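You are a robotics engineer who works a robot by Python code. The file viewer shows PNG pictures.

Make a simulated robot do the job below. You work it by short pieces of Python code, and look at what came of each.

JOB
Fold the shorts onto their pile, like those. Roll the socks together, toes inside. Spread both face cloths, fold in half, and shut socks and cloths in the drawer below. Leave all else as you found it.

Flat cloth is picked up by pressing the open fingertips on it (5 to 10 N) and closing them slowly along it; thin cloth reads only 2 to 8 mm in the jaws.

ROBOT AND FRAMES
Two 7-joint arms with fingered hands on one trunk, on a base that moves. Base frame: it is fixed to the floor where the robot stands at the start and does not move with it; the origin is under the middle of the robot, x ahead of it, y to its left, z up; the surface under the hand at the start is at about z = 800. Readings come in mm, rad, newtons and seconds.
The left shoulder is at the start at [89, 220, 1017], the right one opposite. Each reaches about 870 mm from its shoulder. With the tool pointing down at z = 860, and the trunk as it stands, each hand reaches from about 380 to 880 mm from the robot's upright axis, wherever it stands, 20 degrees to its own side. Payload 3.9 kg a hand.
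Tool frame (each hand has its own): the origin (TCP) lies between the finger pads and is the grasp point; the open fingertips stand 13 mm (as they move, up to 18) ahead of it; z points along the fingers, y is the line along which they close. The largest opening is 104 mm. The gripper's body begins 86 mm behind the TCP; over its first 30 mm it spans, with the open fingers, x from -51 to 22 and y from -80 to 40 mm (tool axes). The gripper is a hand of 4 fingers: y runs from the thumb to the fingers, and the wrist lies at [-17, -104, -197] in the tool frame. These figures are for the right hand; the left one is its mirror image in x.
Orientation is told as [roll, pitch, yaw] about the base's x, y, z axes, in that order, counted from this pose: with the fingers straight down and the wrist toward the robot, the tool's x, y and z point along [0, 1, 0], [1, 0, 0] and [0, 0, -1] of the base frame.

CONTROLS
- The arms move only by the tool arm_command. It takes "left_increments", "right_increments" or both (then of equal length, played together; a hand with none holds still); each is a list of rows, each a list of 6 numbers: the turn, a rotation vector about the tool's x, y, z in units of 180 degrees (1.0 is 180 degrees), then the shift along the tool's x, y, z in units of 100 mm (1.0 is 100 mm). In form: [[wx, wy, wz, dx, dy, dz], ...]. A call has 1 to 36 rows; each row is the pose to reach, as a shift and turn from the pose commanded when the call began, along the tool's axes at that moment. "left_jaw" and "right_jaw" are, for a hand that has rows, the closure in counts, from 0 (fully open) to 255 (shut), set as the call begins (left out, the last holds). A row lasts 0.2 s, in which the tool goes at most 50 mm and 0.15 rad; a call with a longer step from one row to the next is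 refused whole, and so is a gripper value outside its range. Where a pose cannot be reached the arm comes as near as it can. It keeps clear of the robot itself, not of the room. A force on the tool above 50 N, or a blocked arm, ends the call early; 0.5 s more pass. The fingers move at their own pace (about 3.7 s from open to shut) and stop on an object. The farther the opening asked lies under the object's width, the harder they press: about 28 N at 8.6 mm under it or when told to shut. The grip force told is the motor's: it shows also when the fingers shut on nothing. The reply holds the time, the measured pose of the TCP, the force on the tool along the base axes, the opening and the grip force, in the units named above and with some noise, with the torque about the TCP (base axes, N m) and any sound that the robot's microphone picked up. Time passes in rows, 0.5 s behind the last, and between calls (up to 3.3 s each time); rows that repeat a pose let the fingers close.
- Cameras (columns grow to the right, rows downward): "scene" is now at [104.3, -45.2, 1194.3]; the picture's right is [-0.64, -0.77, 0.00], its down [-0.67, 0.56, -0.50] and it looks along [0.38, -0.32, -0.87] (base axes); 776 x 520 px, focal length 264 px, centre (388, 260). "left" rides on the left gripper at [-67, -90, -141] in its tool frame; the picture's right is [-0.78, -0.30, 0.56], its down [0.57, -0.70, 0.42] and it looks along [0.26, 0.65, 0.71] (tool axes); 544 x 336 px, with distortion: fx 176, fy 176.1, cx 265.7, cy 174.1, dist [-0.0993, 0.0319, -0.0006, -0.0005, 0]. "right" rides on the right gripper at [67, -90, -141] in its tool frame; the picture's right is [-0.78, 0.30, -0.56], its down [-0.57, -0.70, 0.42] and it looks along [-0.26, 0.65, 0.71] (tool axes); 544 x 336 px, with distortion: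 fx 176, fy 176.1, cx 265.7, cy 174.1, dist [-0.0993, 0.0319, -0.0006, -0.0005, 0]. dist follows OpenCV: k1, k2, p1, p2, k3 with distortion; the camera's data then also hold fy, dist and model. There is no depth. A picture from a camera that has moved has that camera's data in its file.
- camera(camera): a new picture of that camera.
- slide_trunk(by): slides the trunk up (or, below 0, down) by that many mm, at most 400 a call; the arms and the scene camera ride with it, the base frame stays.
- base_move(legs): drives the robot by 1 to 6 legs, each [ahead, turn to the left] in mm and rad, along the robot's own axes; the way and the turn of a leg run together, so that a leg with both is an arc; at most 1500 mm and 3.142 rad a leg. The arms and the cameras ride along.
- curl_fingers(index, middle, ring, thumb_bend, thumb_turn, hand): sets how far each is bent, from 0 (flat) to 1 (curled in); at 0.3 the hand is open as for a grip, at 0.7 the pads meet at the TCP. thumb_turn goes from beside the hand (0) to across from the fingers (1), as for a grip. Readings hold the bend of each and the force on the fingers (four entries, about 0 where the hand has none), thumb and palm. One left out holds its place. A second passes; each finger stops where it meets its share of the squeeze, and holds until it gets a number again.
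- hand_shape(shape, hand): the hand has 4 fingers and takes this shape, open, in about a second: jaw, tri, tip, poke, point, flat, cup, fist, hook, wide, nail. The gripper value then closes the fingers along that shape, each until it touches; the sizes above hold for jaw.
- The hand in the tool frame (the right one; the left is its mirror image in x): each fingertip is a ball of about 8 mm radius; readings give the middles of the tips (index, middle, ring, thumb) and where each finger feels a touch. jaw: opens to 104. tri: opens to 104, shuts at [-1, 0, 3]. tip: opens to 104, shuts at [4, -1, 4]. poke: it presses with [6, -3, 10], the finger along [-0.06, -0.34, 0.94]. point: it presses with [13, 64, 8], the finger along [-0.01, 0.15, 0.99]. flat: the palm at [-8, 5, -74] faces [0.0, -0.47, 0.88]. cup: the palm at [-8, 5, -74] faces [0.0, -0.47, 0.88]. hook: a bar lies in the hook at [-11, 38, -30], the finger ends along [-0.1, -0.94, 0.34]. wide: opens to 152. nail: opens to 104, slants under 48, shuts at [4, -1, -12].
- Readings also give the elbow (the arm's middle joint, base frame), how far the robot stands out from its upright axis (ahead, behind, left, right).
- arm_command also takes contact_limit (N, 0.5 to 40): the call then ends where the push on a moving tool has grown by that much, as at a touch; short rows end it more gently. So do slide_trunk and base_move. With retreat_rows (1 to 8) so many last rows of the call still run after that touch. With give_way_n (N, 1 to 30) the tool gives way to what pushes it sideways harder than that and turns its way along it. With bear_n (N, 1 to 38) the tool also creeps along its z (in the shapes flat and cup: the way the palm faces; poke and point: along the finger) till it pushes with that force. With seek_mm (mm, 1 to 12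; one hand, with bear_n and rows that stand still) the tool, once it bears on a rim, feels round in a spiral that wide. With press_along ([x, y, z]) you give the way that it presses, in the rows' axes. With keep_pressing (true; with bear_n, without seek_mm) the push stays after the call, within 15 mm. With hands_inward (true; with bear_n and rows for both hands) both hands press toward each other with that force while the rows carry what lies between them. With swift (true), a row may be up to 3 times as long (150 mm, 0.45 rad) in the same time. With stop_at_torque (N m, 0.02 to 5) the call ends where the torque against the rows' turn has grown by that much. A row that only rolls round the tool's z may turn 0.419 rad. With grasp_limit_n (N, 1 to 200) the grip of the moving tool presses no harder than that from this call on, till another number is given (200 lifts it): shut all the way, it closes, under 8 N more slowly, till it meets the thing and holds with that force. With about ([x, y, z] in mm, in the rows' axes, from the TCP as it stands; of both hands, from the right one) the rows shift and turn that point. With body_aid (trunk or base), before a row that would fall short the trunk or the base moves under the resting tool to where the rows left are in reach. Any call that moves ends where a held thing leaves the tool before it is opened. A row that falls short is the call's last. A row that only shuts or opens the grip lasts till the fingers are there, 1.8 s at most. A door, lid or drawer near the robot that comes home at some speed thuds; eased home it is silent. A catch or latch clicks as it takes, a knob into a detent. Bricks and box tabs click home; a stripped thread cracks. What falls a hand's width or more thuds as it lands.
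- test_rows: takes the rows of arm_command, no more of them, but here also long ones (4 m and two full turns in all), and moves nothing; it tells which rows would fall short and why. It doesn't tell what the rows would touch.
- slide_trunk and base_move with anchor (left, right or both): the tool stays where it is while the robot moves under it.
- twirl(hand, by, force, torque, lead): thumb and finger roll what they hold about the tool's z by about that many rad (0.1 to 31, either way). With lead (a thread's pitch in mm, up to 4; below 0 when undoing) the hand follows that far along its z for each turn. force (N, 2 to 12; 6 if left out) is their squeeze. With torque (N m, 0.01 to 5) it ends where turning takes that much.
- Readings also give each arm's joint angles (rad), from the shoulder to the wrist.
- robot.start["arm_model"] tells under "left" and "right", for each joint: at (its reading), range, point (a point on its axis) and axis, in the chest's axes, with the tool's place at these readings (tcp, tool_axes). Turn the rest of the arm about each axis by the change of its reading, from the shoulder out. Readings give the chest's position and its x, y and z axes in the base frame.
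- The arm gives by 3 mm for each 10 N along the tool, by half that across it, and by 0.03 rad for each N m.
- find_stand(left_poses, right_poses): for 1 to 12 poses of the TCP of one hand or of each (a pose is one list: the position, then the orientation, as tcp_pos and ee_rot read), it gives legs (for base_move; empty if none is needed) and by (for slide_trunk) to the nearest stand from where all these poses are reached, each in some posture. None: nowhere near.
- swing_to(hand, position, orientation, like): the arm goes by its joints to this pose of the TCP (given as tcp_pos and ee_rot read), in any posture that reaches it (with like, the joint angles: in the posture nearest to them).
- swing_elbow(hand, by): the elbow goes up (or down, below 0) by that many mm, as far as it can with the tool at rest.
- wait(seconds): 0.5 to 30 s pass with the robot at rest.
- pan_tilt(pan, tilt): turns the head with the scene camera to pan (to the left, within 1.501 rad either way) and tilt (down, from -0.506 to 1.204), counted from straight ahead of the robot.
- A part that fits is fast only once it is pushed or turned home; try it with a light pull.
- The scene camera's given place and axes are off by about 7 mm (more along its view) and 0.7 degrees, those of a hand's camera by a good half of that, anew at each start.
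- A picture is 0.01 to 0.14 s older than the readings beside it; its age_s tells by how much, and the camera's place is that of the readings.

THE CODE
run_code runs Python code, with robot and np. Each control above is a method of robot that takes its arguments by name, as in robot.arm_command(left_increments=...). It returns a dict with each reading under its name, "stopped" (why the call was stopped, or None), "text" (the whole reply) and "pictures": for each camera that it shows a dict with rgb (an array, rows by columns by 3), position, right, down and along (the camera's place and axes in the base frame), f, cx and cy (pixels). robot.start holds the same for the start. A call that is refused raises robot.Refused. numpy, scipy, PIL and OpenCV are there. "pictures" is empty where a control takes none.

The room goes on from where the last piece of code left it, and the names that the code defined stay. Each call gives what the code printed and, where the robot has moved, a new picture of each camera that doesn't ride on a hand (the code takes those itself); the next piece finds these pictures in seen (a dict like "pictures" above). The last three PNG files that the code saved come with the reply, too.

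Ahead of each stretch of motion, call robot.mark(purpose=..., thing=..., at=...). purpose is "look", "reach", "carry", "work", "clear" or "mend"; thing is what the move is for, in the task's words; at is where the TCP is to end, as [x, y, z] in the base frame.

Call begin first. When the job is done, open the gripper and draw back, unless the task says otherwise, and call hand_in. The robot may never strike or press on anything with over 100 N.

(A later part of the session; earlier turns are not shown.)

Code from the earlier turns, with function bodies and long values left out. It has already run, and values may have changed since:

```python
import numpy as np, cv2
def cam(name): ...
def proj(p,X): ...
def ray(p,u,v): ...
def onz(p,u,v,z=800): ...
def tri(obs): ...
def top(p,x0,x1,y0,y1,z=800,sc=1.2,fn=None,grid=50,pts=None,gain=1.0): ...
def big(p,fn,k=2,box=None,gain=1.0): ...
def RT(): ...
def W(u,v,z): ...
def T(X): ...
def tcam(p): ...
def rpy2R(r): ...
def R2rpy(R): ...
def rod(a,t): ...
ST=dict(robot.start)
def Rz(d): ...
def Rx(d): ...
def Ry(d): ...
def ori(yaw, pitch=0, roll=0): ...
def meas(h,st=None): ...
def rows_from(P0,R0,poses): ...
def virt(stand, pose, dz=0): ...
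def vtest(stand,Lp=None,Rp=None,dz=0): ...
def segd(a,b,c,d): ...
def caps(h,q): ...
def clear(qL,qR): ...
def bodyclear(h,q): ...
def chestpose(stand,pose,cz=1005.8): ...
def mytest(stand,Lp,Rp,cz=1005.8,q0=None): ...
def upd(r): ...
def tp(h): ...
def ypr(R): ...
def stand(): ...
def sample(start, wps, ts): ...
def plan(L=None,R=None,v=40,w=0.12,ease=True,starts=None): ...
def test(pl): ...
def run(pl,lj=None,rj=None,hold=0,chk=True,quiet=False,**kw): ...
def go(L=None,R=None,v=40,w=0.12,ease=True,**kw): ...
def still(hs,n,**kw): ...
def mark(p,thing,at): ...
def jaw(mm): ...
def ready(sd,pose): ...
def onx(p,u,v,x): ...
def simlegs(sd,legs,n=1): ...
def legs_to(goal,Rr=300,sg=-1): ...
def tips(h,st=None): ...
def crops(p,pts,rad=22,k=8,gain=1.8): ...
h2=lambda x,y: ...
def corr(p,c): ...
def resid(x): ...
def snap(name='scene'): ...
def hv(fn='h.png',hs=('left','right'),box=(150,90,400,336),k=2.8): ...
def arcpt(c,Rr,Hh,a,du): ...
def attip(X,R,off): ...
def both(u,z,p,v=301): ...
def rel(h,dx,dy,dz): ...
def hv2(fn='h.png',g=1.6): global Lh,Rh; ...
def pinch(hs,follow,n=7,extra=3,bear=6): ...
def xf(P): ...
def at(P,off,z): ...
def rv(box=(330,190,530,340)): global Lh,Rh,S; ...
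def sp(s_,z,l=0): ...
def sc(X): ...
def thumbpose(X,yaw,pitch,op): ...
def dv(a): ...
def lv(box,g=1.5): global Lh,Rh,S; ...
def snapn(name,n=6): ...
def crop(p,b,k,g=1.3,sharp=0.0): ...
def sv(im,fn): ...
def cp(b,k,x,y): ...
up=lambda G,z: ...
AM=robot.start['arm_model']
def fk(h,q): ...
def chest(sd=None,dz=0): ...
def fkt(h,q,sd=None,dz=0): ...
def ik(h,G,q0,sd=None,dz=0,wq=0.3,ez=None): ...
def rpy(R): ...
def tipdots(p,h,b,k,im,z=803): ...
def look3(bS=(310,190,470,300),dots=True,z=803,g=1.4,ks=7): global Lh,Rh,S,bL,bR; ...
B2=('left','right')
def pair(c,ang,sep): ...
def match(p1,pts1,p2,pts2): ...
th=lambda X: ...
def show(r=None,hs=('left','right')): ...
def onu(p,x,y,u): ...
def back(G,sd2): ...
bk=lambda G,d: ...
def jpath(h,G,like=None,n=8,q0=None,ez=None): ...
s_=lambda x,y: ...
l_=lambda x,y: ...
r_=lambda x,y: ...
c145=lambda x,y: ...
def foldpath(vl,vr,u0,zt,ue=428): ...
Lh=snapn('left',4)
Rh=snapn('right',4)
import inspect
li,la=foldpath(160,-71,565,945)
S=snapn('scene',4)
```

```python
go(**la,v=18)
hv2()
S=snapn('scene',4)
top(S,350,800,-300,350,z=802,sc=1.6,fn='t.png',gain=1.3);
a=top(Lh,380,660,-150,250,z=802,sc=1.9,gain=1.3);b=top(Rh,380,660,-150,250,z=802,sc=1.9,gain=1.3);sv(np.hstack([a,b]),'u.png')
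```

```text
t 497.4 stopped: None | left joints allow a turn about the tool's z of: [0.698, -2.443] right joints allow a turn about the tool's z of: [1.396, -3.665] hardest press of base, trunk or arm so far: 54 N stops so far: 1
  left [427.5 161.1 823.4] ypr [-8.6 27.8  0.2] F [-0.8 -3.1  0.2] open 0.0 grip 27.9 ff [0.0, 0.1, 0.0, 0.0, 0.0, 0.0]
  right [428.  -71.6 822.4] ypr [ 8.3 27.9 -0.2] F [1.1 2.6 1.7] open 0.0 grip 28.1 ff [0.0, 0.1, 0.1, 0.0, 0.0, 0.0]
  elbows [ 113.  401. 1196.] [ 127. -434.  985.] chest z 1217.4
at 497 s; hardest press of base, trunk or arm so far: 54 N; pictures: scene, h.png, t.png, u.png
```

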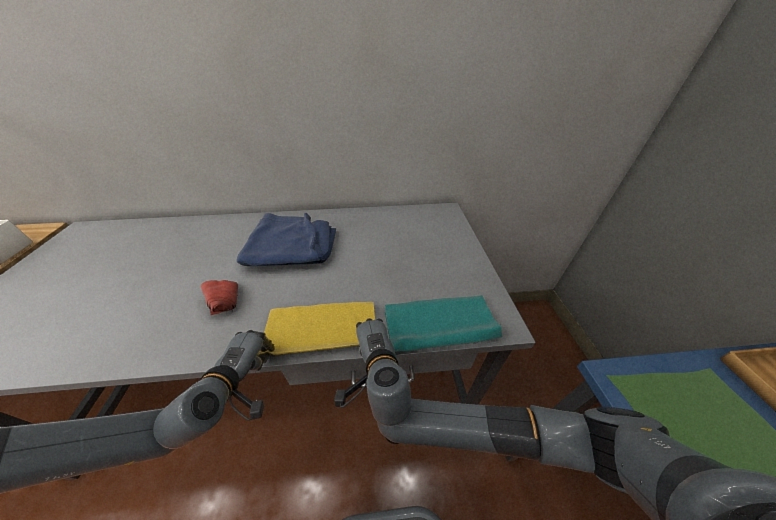

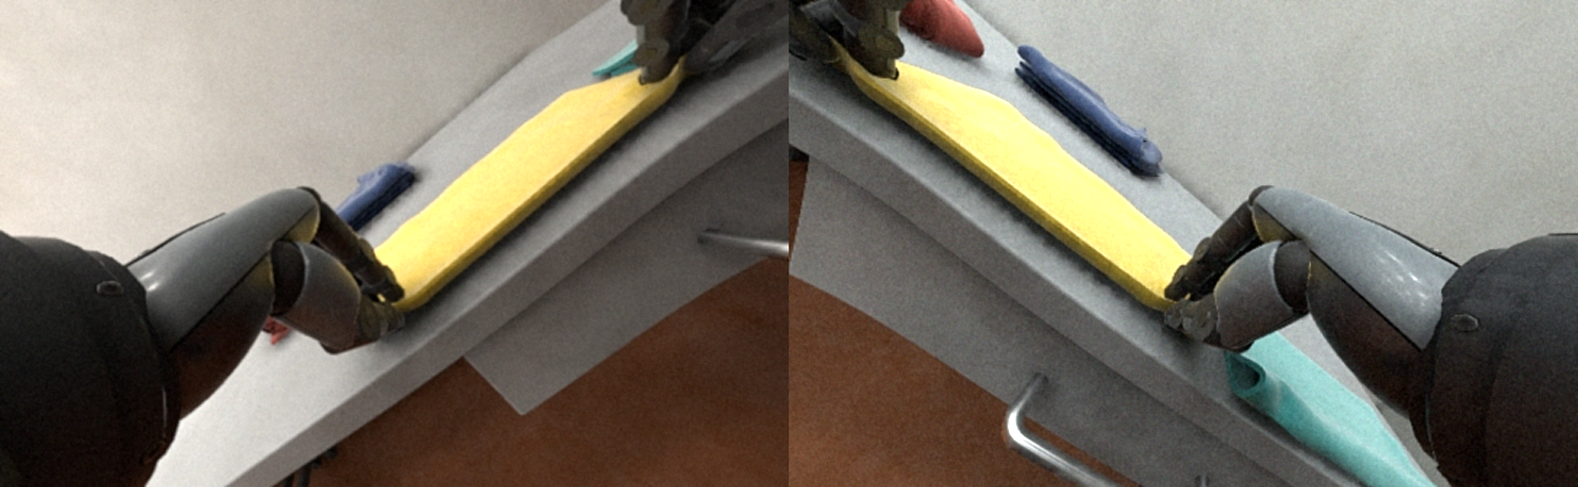

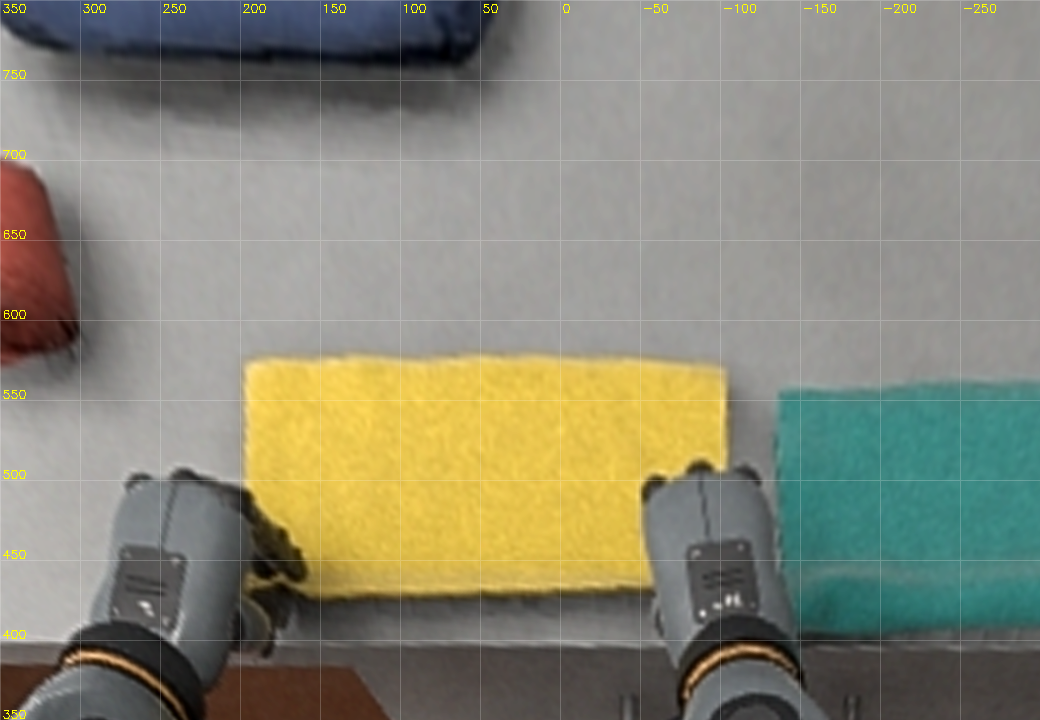

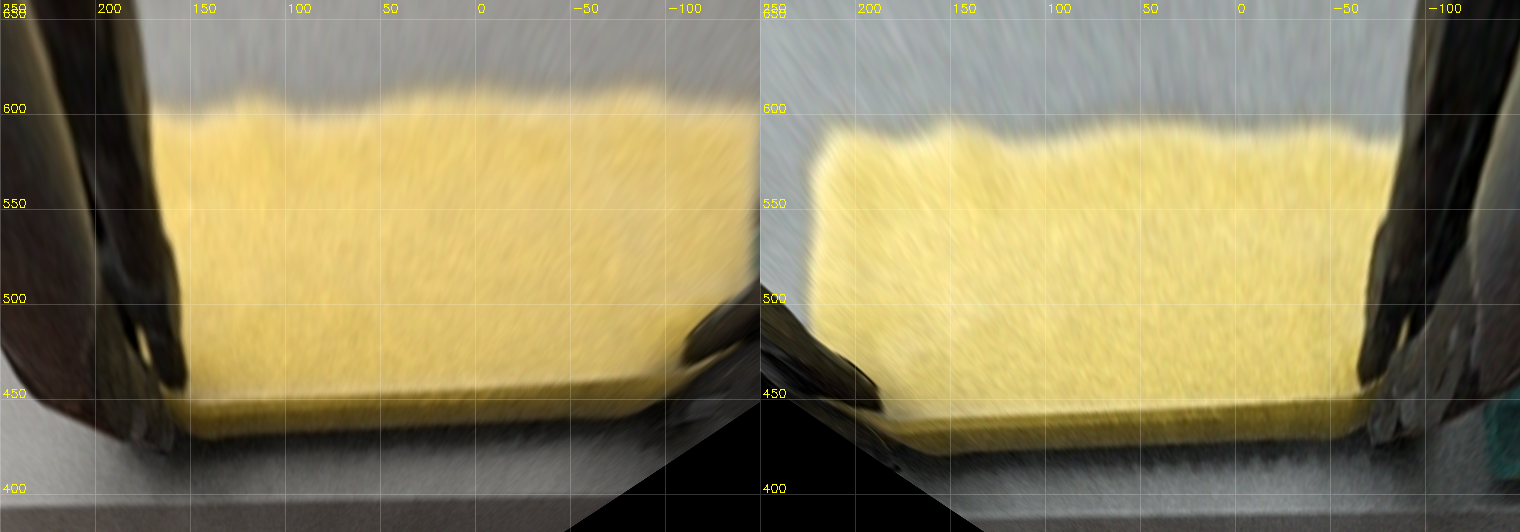

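```python
ov=dict(L=[((405,160,820),ori(-6,36)),((386,160,814),ori(-4,45))],R=[((405,-71,820),ori(6,36)),((386,-71,814),ori(4,45))])
bkk=dict(L=[((362,160,832),ori(-4,45))],R=[((362,-71,832),ori(4,45))])
print(test(plan(L=ov['L']+bkk['L'],R=ov['R']+bkk['R'],v=15)))
for h,k in(('left','L'),('right','R')):
    q=np.array(ST[h+'_joint angles']);print(h,q.round(2))
    for G in ov[k]+bkk[k]:
        G=(np.array(G[0],float),G[1]);q,e,pts,m=ik(h,G,q)
        print('  ',G[0].round(),np.round(q,2).tolist(),round(e,1),pts[3].round(),pts[0].round(),round(m,2))
print(AM['left']['range'],AM['right']['range'])
for pit,pe in((45,45),(45,25),(35,15),(60,60)):
  for v_ in (-120,-150):
    R_=ov['R']+bkk['R']+[((325,v_,770),ori(0,pit)),((365,v_,718.5),ori(0,pit))]+[((365-d,v_,718.5),ori(0,pit+(pe-pit)*min(1,d/250))) for d in range(40,361,40)]
    t=robot.test_rows(right_increments=rows_from(*tp('right'),[(np.array(a,float),b) for a,b in R_]))['text']
    print(pit,pe,v_,t[:420])
print({k:v for k,v in ST.items() if 'stands' in k or 'out' in k})
```

```text
every row is in reach
left [ 0.8  1.4 -1.8  1.9 -0.9 -0.8  2.5]
   [405. 160. 820.] [0.74, 1.39, -1.84, 1.94, -1.04, -1.02, 2.53] 0.0 [ 108.  400. 1176.] [  -6.   64. 1217.] 0.47
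   [386. 160. 814.] [0.64, 1.3, -1.85, 1.86, -1.16, -1.25, 2.59] 0.0 [ 106.  394. 1147.] [  -6.   64. 1217.] 0.41
   [362. 160. 832.] [0.63, 1.37, -1.87, 1.97, -1.18, -1.28, 2.56] 0.0 [  94.  402. 1161.] [  -6.   64. 1217.] 0.44
right [ 0.4  0.6 -1.3  1.8 -0.6 -1.1  1.6]
   [405. -71. 820.] [0.37, 0.55, -1.37, 1.76, -0.88, -1.2, 1.76] 0.0 [ 111. -433.  977.] [  -5. -244. 1217.] 0.75
   [386. -71. 814.] [0.34, 0.52, -1.44, 1.66, -1.1, -1.29, 1.92] 0.0 [ 103. -425.  970.] [  -5. -244. 1217.] 0.71
   [362. -71. 832.] [0.31, 0.54, -1.46, 1.76, -1.12, -1.34, 1.86] 0.0 [  93. -433.  970.] [  -5. -244. 1217.] 0.67
[[-1.15192, 2.96706], [-0.40143, 2.56563], [-2.56563, 2.56563], [0.03491, 2.51327], [-2.86234, 2.86234], [-2.00713, 2.00713], [-3.00197, 3.00197]] [[-1.15192, 2.96706], [-0.40143, 2.56563], [-2.56563, 2.56563], [0.03491, 2.51327], [-2.86234, 2.86234], [-2.00713, 2.00713], [-3.00197, 3.00197]]
45 45 -120 right hand would fall short: row 12, 13, 14 (row 12: the arm would meet the robot's body; short by 37.0 mm and 0.0 rad; no clear posture reaches the last pose from here; it does with the base -200.0 mm ahead and 0.0 to the left; with body_aid the robot looks for a place from which the rows are in reach)
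right fingertips at the last pose, as now bent (base frame): [[-28.0, -111.0, 716.0], [-36.0, -128.0, 715.0], [-46.
45 45 -150 right hand would fall short: row 12, 13, 14 (row 12: the arm would meet the robot's body; short by 36.0 mm and 0.0 rad; no clear posture reaches the last pose from here; it does with the base -200.0 mm ahead and 0.0 to the left; with body_aid the robot looks for a place from which the rows are in reach)
right fingertips at the last pose, as now bent (base frame): [[-38.0, -140.0, 716.0], [-46.0, -156.0, 715.0], [-56.
45 25 -120 right hand would fall short: row 12, 13, 14 (row 12: the arm would meet the robot's body; short by 21.0 mm and 0.0 rad; no clear posture reaches the last pose from here; it does with the base -100.0 mm ahead and 0.0 to the left; it does with the tool turned by [0.175, 0.489, 0.0] rad about the base axes; with body_aid the robot looks for a place from which the rows are in reach)
right fingertips at the last pose, as 
45 25 -150 right hand would fall short: row 12, 13, 14 (row 12: the arm would meet the robot's body; short by 19.0 mm and 0.0 rad; no clear posture reaches the last pose from here; it does with the base -100.0 mm ahead and 0.0 to the left; it does with the tool turned by [0.175, 0.489, 0.0] rad about the base axes; with body_aid the robot looks for a place from which the rows are in reach)
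right fingertips at the last pose, as 
35 15 -120 right hand would fall short: row 13, 14 (row 13: the arm would meet the robot's body; short by 30.0 mm and 0.0 rad; no clear posture reaches the last pose from here; it does with the base -100.0 mm ahead and 0.0 to the left; it does with the tool turned by [0.175, 0.489, 0.0] rad about the base axes; with body_aid the robot looks for a place from which the rows are in reach)
right fingertips at the last pose, as now 
35 15 -150 right hand would fall short: row 13, 14 (row 13: the arm would meet the robot's body; short by 30.0 mm and 0.0 rad; no clear posture reaches the last pose from here; it does with the base -100.0 mm ahead and 0.0 to the left; it does with the tool turned by [0.175, 0.489, 0.0] rad about the base axes; with body_aid the robot looks for a place from which the rows are in reach)
right fingertips at the last pose, as now 
60 60 -120 right hand would fall short: row 11, 12, 13, 14 (row 11: the arm would meet the robot's body; short by 4.0 mm and 0.0 rad; no clear posture reaches the last pose from here; it does with the base -200.0 mm ahead and 0.0 to the left; with body_aid the robot looks for a place from which the rows are in reach)
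right fingertips at the last pose, as now bent (base frame): [[-28.0, -111.0, 718.0], [-36.0, -128.0, 716.0], [-
60 60 -150 right hand would fall short: row 12, 13, 14 (row 12: the arm would meet the robot's body; short by 42.0 mm and 0.0 rad; no clear posture reaches the last pose from here; it does with the base -200.0 mm ahead and 0.0 to the left; with body_aid the robot looks for a place from which the rows are in reach)
right fingertips at the last pose, as now bent (base frame): [[-38.0, -140.0, 718.0], [-46.0, -156.0, 716.0], [-56.
{'stands out': [540.0, 240.0, 570.0, 410.0], "left joints allow a turn about the tool's z of": [0.698, -2.443], "right joints allow a turn about the tool's z of": [1.396, -3.665]}
at 497 s; hardest press of base, trunk or arm so far: 54 N; pictures: scene
```

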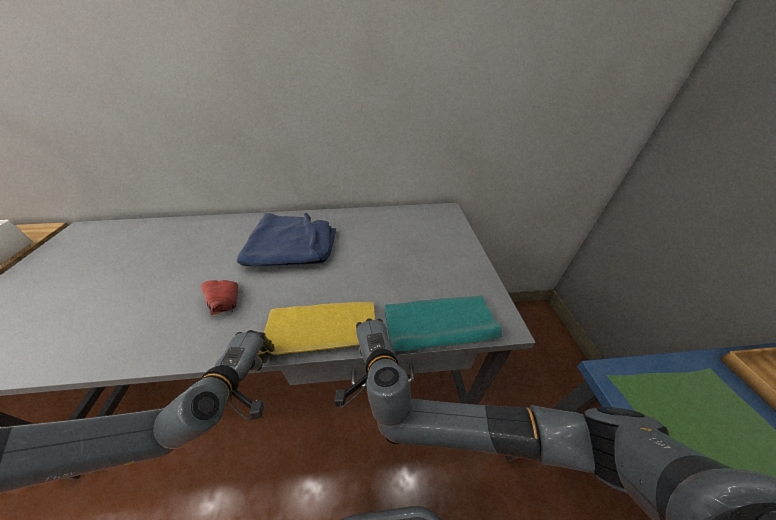

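```python
mark('work','yellow face cloth',(386,160,814))
go(**ov,v=14,w=0.09)
mark('clear','yellow face cloth',(350,160,845))
rel={h:[(tp(h)[0]+np.array([-1,0,0.8])*d,tp(h)[1]) for d in (0,0,1,4,10,19,29,36)] for h in B2}
run(rel,lj=jaw(38),rj=jaw(38))
hv2()
S=snapn('scene',4)
top(S,330,700,-480,250,z=806,sc=1.8,fn='t.png',gain=1.3);
```

```text
t 499.0 stopped: None | left joints allow a turn about the tool's z of: [2.269, -2.967] right joints allow a turn about the tool's z of: [1.571, -2.793] hardest press of base, trunk or arm so far: 54 N stops so far: 1
  left [384.9 161.3 814.9] ypr [-4.  45.1  0.1] F [-2.7 -1.7  3.1] open 0.0 grip 27.6 ff [0.1, 0.0, 0.0, 0.1, 0.0, 0.1]
  right [385.5 -70.7 815.8] ypr [ 4.  45.6  0.4] F [0.8 0.7 6.1] open 0.0 grip 28.0 ff [0.0, 0.1, 0.0, 0.0, 0.0, 0.0]
  elbows [ 104.  395. 1147.] [  97. -425.  969.] chest z 1219.1
t 502.8 stopped: None | left joints allow a turn about the tool's z of: [1.92, -2.967] right joints allow a turn about the tool's z of: [1.571, -2.967] hardest press of base, trunk or arm so far: 54 N stops so far: 1
  left [349.5 161.3 841.9] ypr [-4.  44.8  0.1] F [-2.   0.2  0. ] open 37.7 grip 0.0 ff [0.0, 0.0, 0.0, 0.0, 0.0, 0.0]
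  right [349.9 -71.6 842.1] ypr [ 3.9 45.1  0.4] F [ 1.  -0.8  1.4] open 37.4 grip 0.0 ff [0.1, 0.0, 0.0, 0.0, 0.0, 0.0]
  elbows [  83.  406. 1169.] [  79. -437.  969.] chest z 1219.0
at 503 s; hardest press of base, trunk or arm so far: 54 N; pictures: scene, h.png, t.png
```

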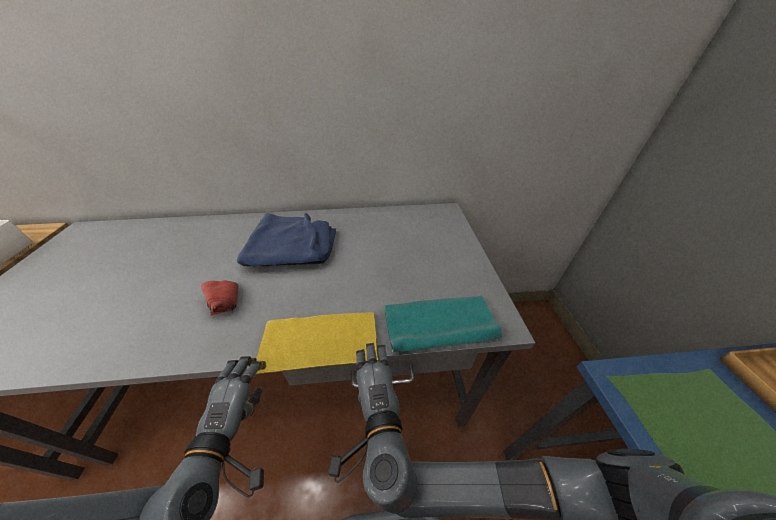

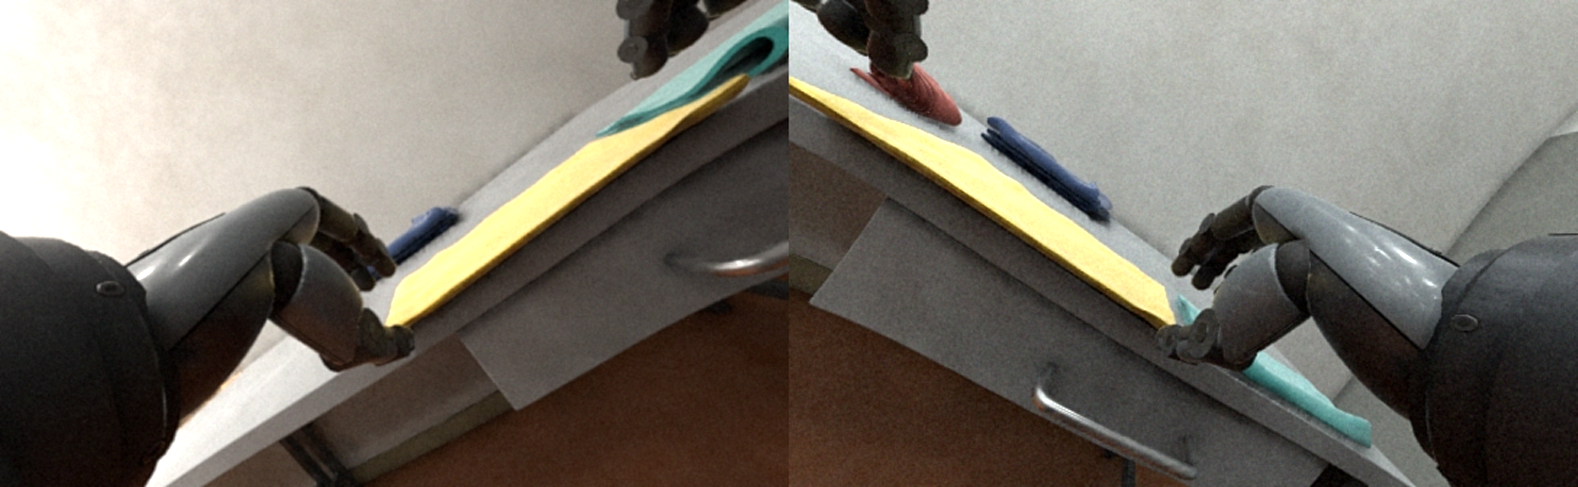

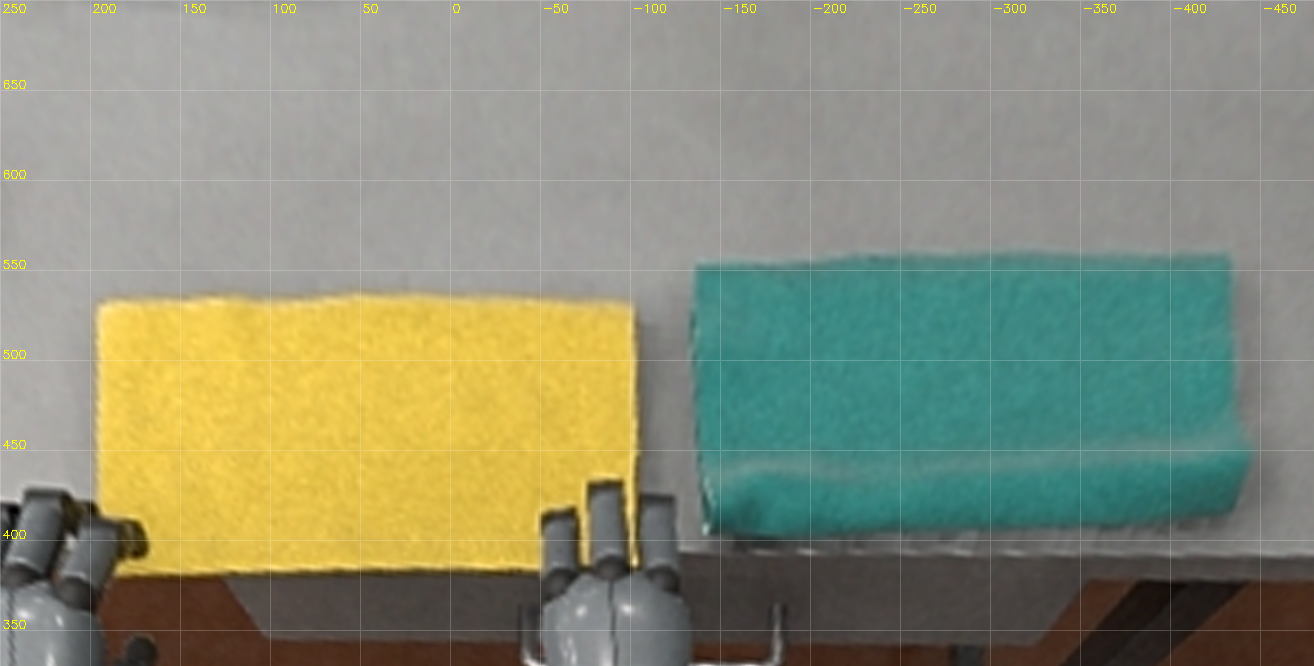

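```python
Lh=snapn('left',5);Rh=snapn('right',5)
def ovl(p,pts,k=3,g=2.0,box=None):
    im=np.clip(cv2.resize(p['rgb'],None,fx=k,fy=k,interpolation=cv2.INTER_CUBIC).astype(float)*g,0,255).astype(np.uint8)
    for q in pts:
        x,y=proj(p,np.array(q,float));cv2.circle(im,(int((x+.5)*k),int((y+.5)*k)),3,(255,0,255),-1)
    if box: im=im[box[1]*k:box[3]*k,box[0]*k:box[2]*k]
    return im
pts=[(365,v,718.5) for v in (-45,-80,-113,-150,-182)]+[(406,-35,718.5),(406,-192,718.5)]+[(396,v,800) for v in range(-300,301,50)]+[(382,v,803) for v in range(-100,200,50)]+[(406,135,665),(406,135,770)]
sv(ovl(Rh,pts,3,2.0,(0,30,420,336)),'h.png');sv(ovl(Lh,pts,3,2.0,(200,0,544,336)),'t.png')
```

```text
at 503 s; hardest press of base, trunk or arm so far: 54 N; pictures: h.png, t.png
```

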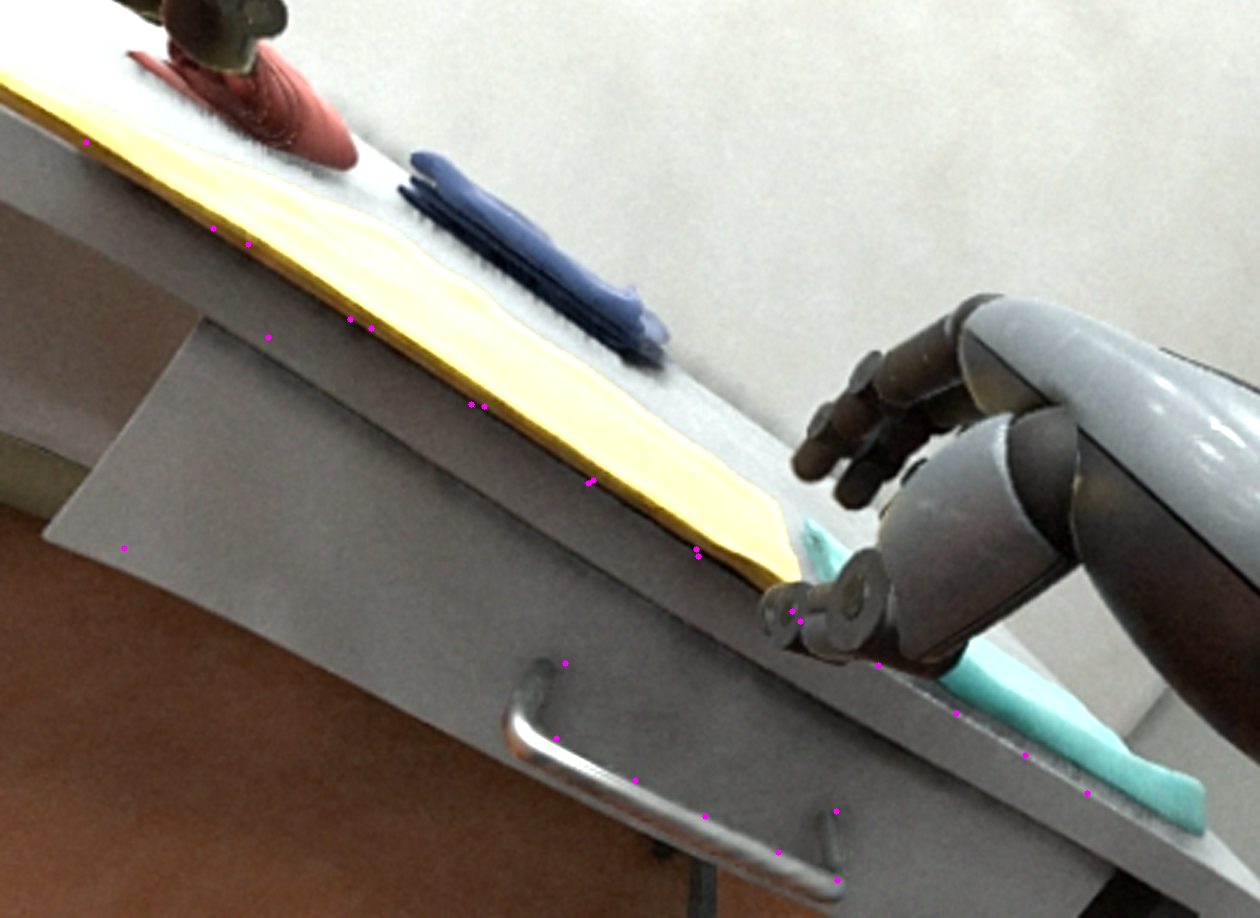

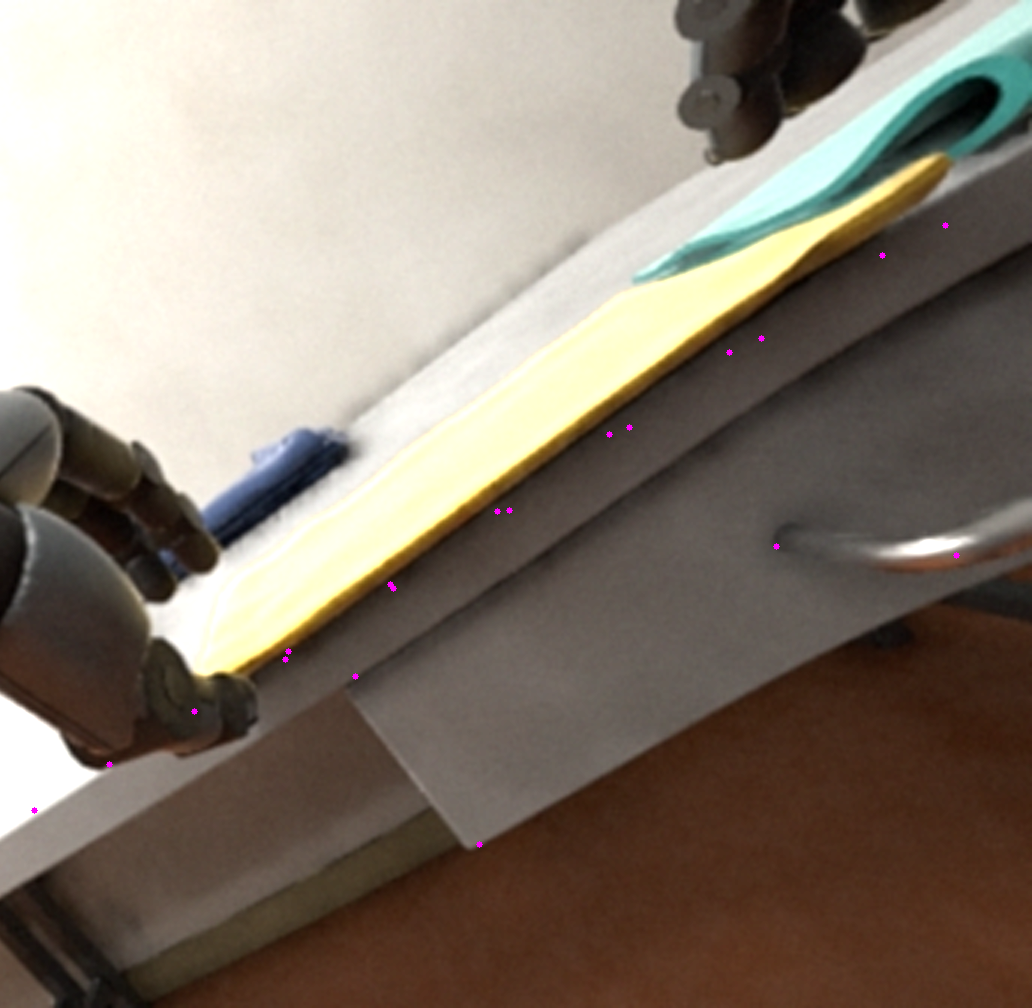

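```python
c=lambda x:x-0.5
print(tri([(Rh,c(15),c(209.3)),(Lh,c(356.7),c(282.7))]))
print(tri([(Rh,c(67.7),c(136.3)),(Lh,c(315),c(228.7))]))
print(tri([(Rh,c(181.7),c(252.7)),(Lh,c(461.7),c(178.3))]))
S=snapn('scene',6)
# bar: points seen by the right camera, on planes of u
for uu in (355,360,365,370):
    print(uu,[onu(Rh,c(x/3),c(30+y/3),uu).round(1) for x,y in((570,765),(700,832),(800,878))],[onu(Lh,c(200+x/3),c(y/3),uu).round(1) for x,y in((960,548),(1020,528))],[onu(S,x,y,uu).round(1) for x,y in((400,382),)])
sv(ovl(S,pts,6,1.6,(260,330,500,410)),'t.png')
```

```text
(array([381.6, 135.9, 684.8]), [2.942235258168727, 2.942235258168731])
(array([382. , 137.4, 777.5]), [2.642500675436538, 2.642500675436562])
(array([384.5, -27.2, 731.7]), [3.5366827861137415, 3.5366827861136114])
355 [array([355. , -53.1, 720.2]), array([ 355. , -109.9,  719.9]), array([ 355. , -158. ,  720.8])] [array([355. , -38.3, 729.1]), array([355. , -49.8, 728.1])] [array([ 355. , -157.6,  736.1])]
360 [array([360. , -54.3, 715.6]), array([ 360. , -112.8,  715.4]), array([ 360. , -162.3,  716.3])] [array([360. , -42.5, 724.7]), array([360. , -54.3, 723.7])] [array([ 360. , -158.6,  724. ])]
365 [array([365. , -55.4, 711.1]), array([ 365. , -115.6,  710.8]), array([ 365. , -166.5,  711.7])] [array([365. , -46.7, 720.3]), array([365. , -58.9, 719.3])] [array([ 365. , -159.6,  711.9])]
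370 [array([370. , -56.6, 706.6]), array([ 370. , -118.5,  706.3]), array([ 370. , -170.8,  707.2])] [array([370. , -50.9, 715.9]), array([370. , -63.4, 714.9])] [array([ 370. , -160.7,  699.8])]
at 503 s; hardest press of base, trunk or arm so far: 54 N; pictures: t.png
```

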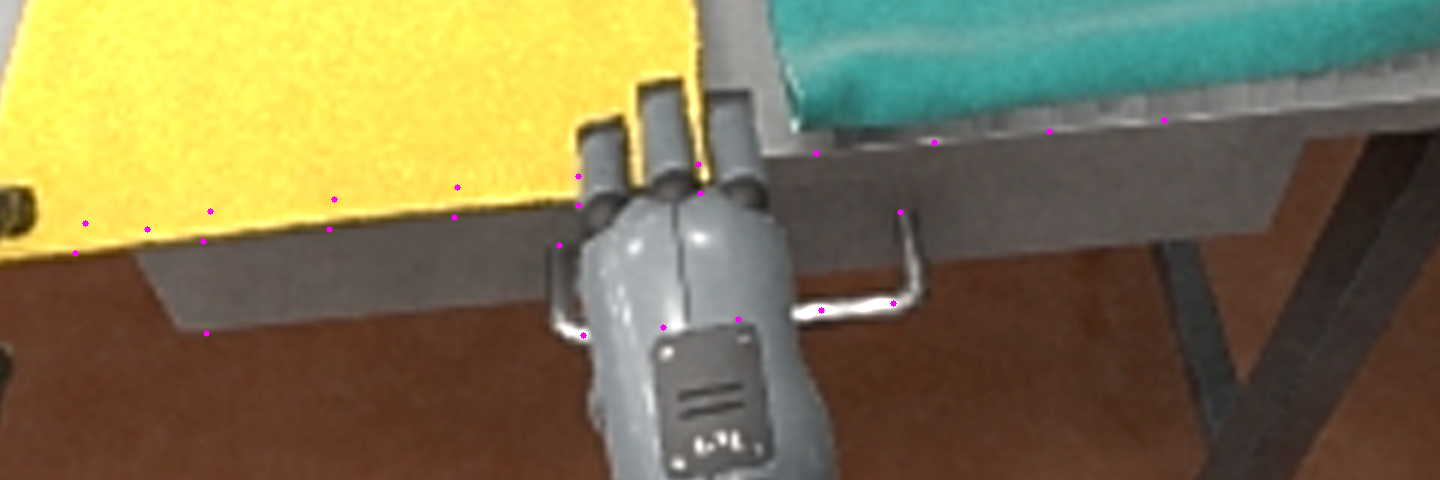

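```python
Rb=ori(0,52)
HB=np.array([365.,-118,713])
mark('reach','drawer handle',HB)
pre=HB-Rb[:,2]*42
go(R=[((322,-95,805),ori(2,48)),(pre,Rb)],v=30,rj=jaw(40))
R0_=Rh
Rh=snapn('right',5)
pts=[(365,v,713) for v in (-45,-80,-113,-150,-182)]+[(406,-35,713),(406,-192,713)]
sv(ovl(Rh,pts,2,2.0),'h.png')
print(tips('right'))
```

```text
t 504.4 stopped: None | right joints allow a turn about the tool's z of: [1.396, -3.316] hardest press of base, trunk or arm so far: 54 N stops so far: 1
  right [ 332.1 -118.8  738.9] ypr [ 0.3 51.9 -0.1] F [ 1.4 -0.8  1.9] open 38.6 grip 0.1 ff [0.1, 0.0, 0.0, 0.0, 0.0, 0.0]
  elbows [  84.  407. 1169.] [  61. -423.  958.] chest z 1219.2
[[ 352.4 -109.6  758. ]
 [ 351.8 -130.   757.5]
 [ 349.6 -150.6  760.8]
 [ 317.8 -119.   715.1]]
at 504 s; hardest press of base, trunk or arm so far: 54 N; pictures: scene, h.png
```

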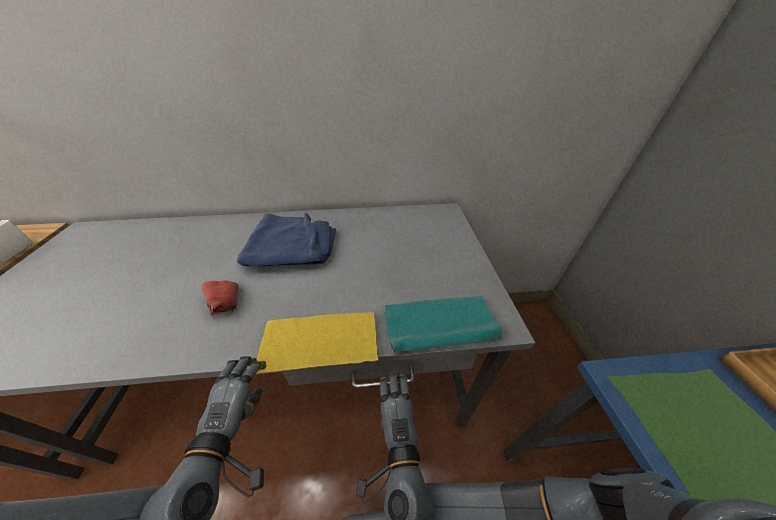

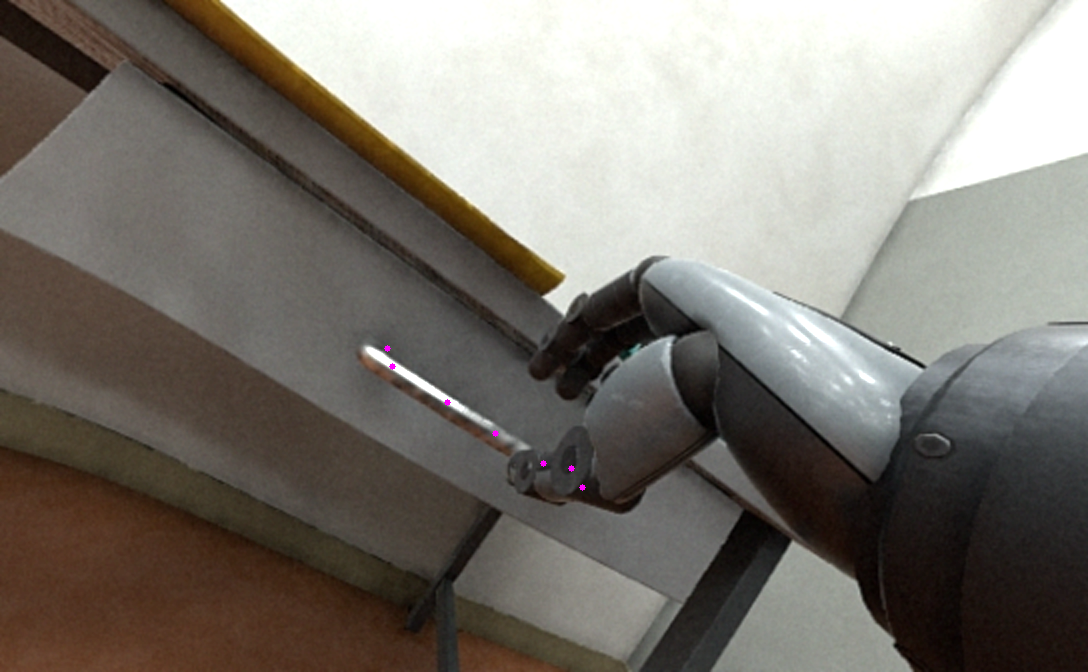

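```python
print([onu(Rh,x/2-.5,y/2-.5,364).round(1) for x,y in((400,375),(450,408),(490,434))])
HB=np.array([364.,-118,712])
G=HB+Rb[:,2]*3
go(R=[(G,Rb)],v=14)
r=upd(robot.arm_command(right_increments=[[0.]*6]*7,right_jaw=255));show(r,('right',))
print(tips('right'))
Rh=snapn('right',3);sv(ovl(Rh,[],2,2.0),'h.png')
```

```text
[array([364. , -50.7, 711.7]), array([364. , -82.9, 711.4]), array([ 364. , -110.6,  711.2])]
t 505.9 stopped: None | right joints allow a turn about the tool's z of: [1.222, -3.491] hardest press of base, trunk or arm so far: 54 N stops so far: 1
  right [ 366.1 -117.5  710.7] ypr [-0.1 52.  -0.1] F [ 1.1 -0.9  1.6] open 38.6 grip 0.1 ff [0.0, 0.0, 0.0, 0.0, 0.0, 0.1]
  elbows [  84.  407. 1169.] [  75. -400.  953.] chest z 1219.2
t 508.8 stopped: None | right joints allow a turn about the tool's z of: [1.222, -3.491] hardest press of base, trunk or arm so far: 54 N stops so far: 1
  right [ 368.1 -117.6  708.9] ypr [ 0.1 52.  -0.3] F [4.6 0.5 1.5] open 0.0 grip 27.8 ff [16.5, 5.2, 4.3, 0.0, 26.9, 0.0]
  elbows [  83.  406. 1170.] [  76. -399.  953.] chest z 1219.3
[[ 374.1 -110.6  709.8]
 [ 373.8 -128.4  711.5]
 [ 374.3 -147.9  714.6]
 [ 362.7 -117.8  698.1]]
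at 509 s; hardest press of base, trunk or arm so far: 54 N; pictures: scene, h.png
```

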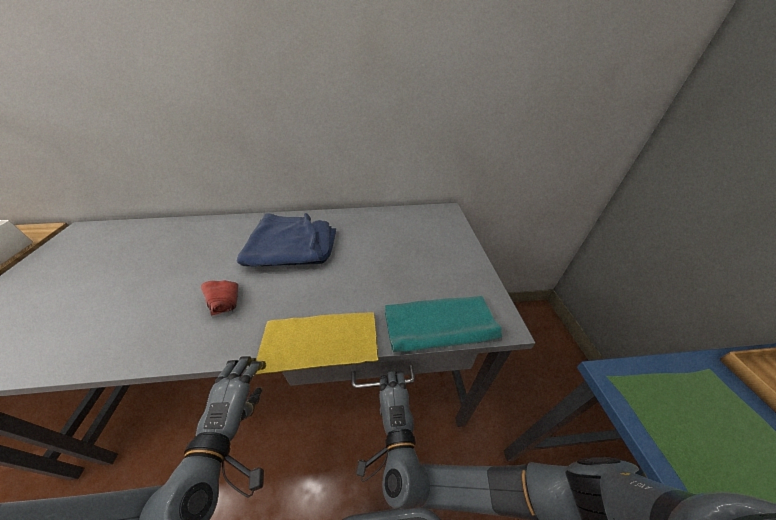

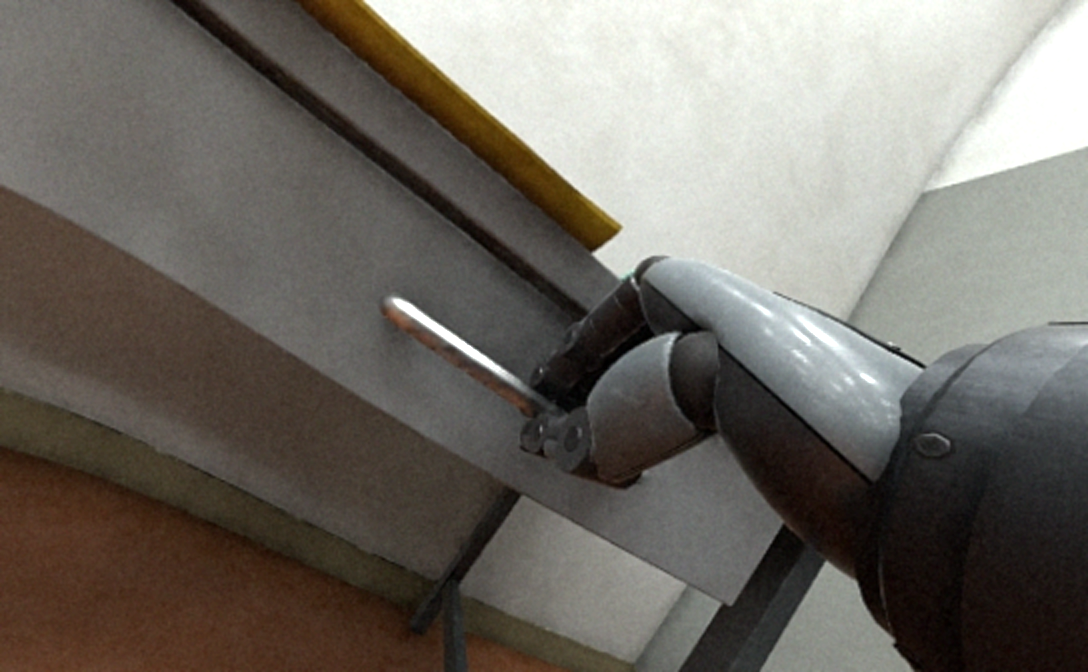

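```python
P0,R0=tp('right');B0=np.array([364.,P0[1],711.5]);off=R0.T@(P0-B0)
def barpose(d,pit,dz=0):
    R=ori(0,pit);return (B0+np.array([-d,0,dz])+R@off,R)
mark('work','drawer',barpose(290,20)[0])
go(R=[barpose(20,52),barpose(170,42)],v=20,give_way_n=12)
S=snapn('scene',4);sv(ovl(S,[],4,1.8,(230,300,530,480)),'t.png')
Rh=snapn('right',3);Lh=snapn('left',3);sv(np.hstack([ovl(Lh,[],1,2.0),ovl(Rh,[],1,2.0)]),'h.png')
```

```text
t 511.5 stopped: None | right joints allow a turn about the tool's z of: [1.396, -4.014] hardest press of base, trunk or arm so far: 54 N stops so far: 1
  right [ 196.8 -116.6  707.8] ypr [ 0.  42.   0.2] F [3.8 2.3 1.5] open 0.0 grip 27.9 ff [16.9, 4.6, 3.5, 0.0, 25.9, 0.0]
  elbows [  83.  406. 1170.] [ -11. -432.  954.] chest z 1219.3
at 512 s; hardest press of base, trunk or arm so far: 54 N; pictures: scene, t.png, h.png
```

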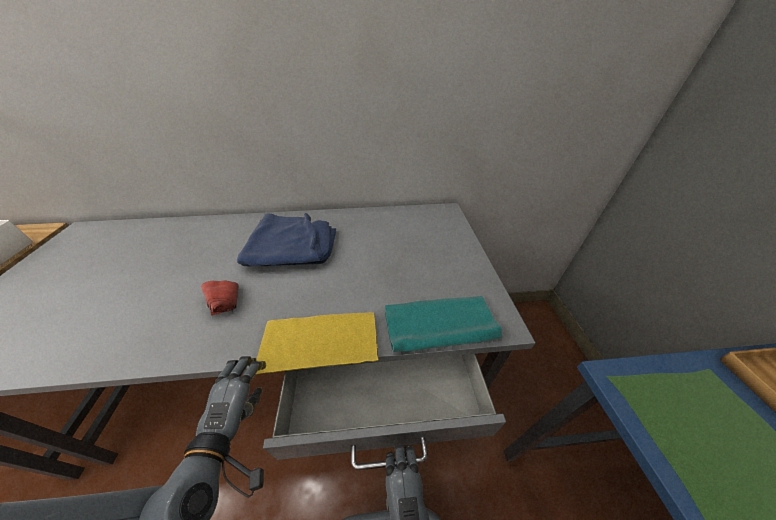

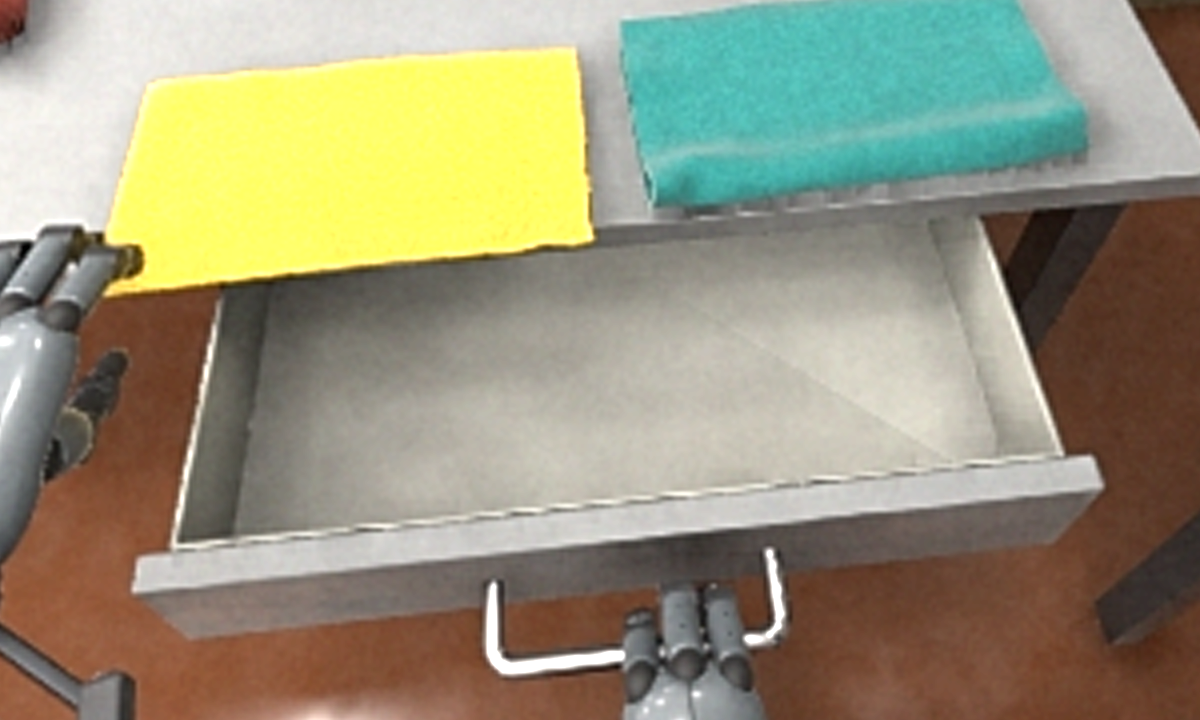

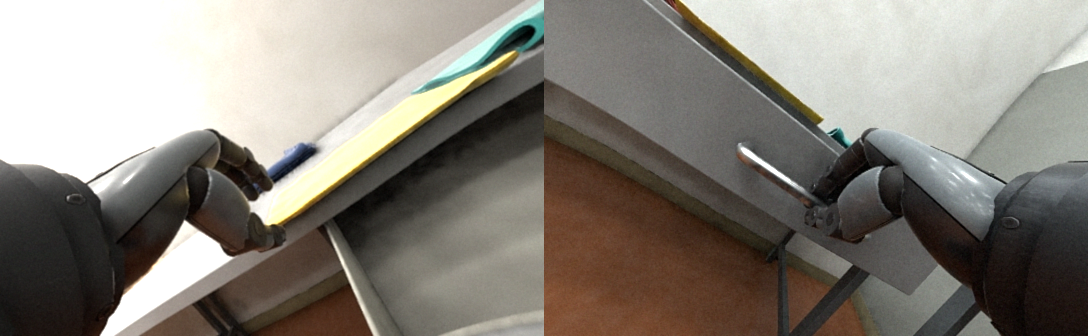

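```python
for d,p_ in((290,20),(300,18),(310,15)):
    print(d,p_,test(plan(R=[barpose(d,p_)],v=12))[:200])
```

```text
290 20 right hand would fall short: row 9, 10, 11, 12 (row 9: the arm would meet the robot's body; short by 6.0 mm and 0.017 rad; no clear posture reaches the last pose from here; it does with the base -100.
300 18 right hand would fall short: row 9, 10, 11, 12, 13 (row 9: the arm would meet the robot's body; short by 6.0 mm and 0.017 rad; no clear posture reaches the last pose from here; it does with the base -
310 15 right hand would fall short: row 10, 11, 12, 13, 14 (row 10: the arm would meet the robot's body; short by 14.0 mm and 0.052 rad; no clear posture reaches the last pose from here; it does with the bas
at 512 s; hardest press of base, trunk or arm so far: 54 N; pictures: scene
```

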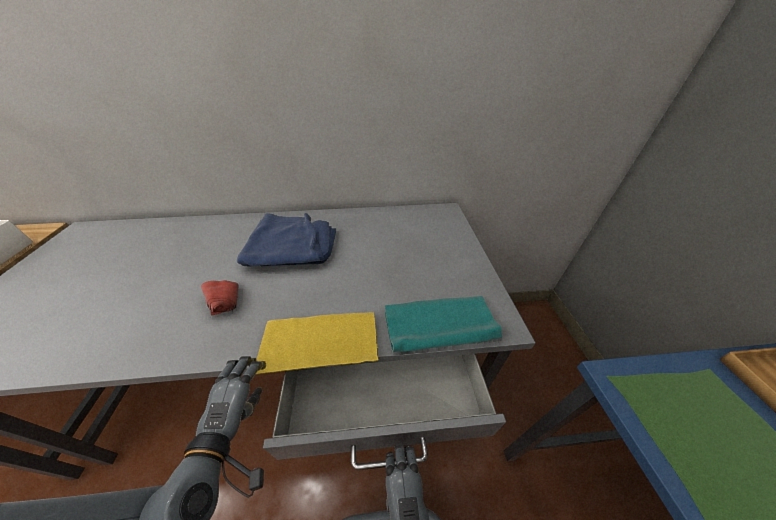

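```python
S=snapn('scene',8)
px=lambda x,y:(230+x/4-.5,300+y/4-.5)
for nm,xy in dict(faceTL=(136,592),faceTR=(1101,488),faceTLb=(136,557),faceTRb=(1093,456),inFL=(176,546),inFR=(1058,455),wallL=(221,292),wallR=(976,220)).items():
    print(nm,[onz(S,*px(*xy),z).round() for z in (755,765,775)])
for nm,xy in dict(faceBL=(188,638),faceBR=(1052,542),flL1=(235,530),flL2=(268,285),flR1=(997,450),flR2=(930,225)).items():
    print(nm,[onz(S,*px(*xy),z).round() for z in (655,665,675,685)])
print('bar',[onz(S,*px(*xy),711.5).round() for xy in((520,666),(610,658),(760,640),(493,582),(770,550))])
top(S,500,760,230,490,z=825,sc=3.5,fn='t.png',gain=1.5,grid=20);
```

```text
faceTL [array([241., 151., 755.]), array([238., 148., 765.]), array([235., 144., 775.])]
faceTR [array([ 236., -380.,  755.]), array([ 234., -376.,  765.]), array([ 231., -371.,  775.])]
faceTLb [array([257., 155., 755.]), array([254., 151., 765.]), array([251., 148., 775.])]
faceTRb [array([ 253., -382.,  755.]), array([ 250., -378.,  765.]), array([ 247., -374.,  775.])]
inFL [array([260., 135., 755.]), array([257., 131., 765.]), array([254., 128., 775.])]
inFR [array([ 255., -362.,  755.]), array([ 252., -358.,  765.]), array([ 250., -354.,  775.])]
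wallL [array([401., 136., 755.]), array([396., 133., 765.]), array([391., 129., 775.])]
wallR [array([ 400., -364.,  755.]), array([ 395., -360.,  765.]), array([ 390., -356.,  775.])]
faceBL [array([239., 152., 655.]), array([237., 149., 665.]), array([235., 145., 675.]), array([233., 142., 685.])]
faceBR [array([ 235., -378.,  655.]), array([ 233., -375.,  665.]), array([ 231., -371.,  675.]), array([ 229., -367.,  685.])]
flL1 [array([293., 134., 655.]), array([291., 131., 665.]), array([288., 128., 675.]), array([285., 125., 685.])]
flL2 [array([452., 137., 655.]), array([447., 134., 665.]), array([442., 131., 675.]), array([437., 128., 685.])]
flR1 [array([ 290., -362.,  655.]), array([ 287., -359.,  665.]), array([ 284., -355.,  675.]), array([ 281., -352.,  685.])]
flR2 [array([ 449., -367.,  655.]), array([ 444., -363.,  665.]), array([ 439., -360.,  675.]), array([ 434., -356.,  685.])]
bar [array([196., -48., 712.]), array([195., -97., 712.]), array([ 194., -180.,  712.]), array([236., -34., 712.]), array([ 236., -193.,  712.])]
at 512 s; hardest press of base, trunk or arm so far: 54 N; pictures: t.png
```

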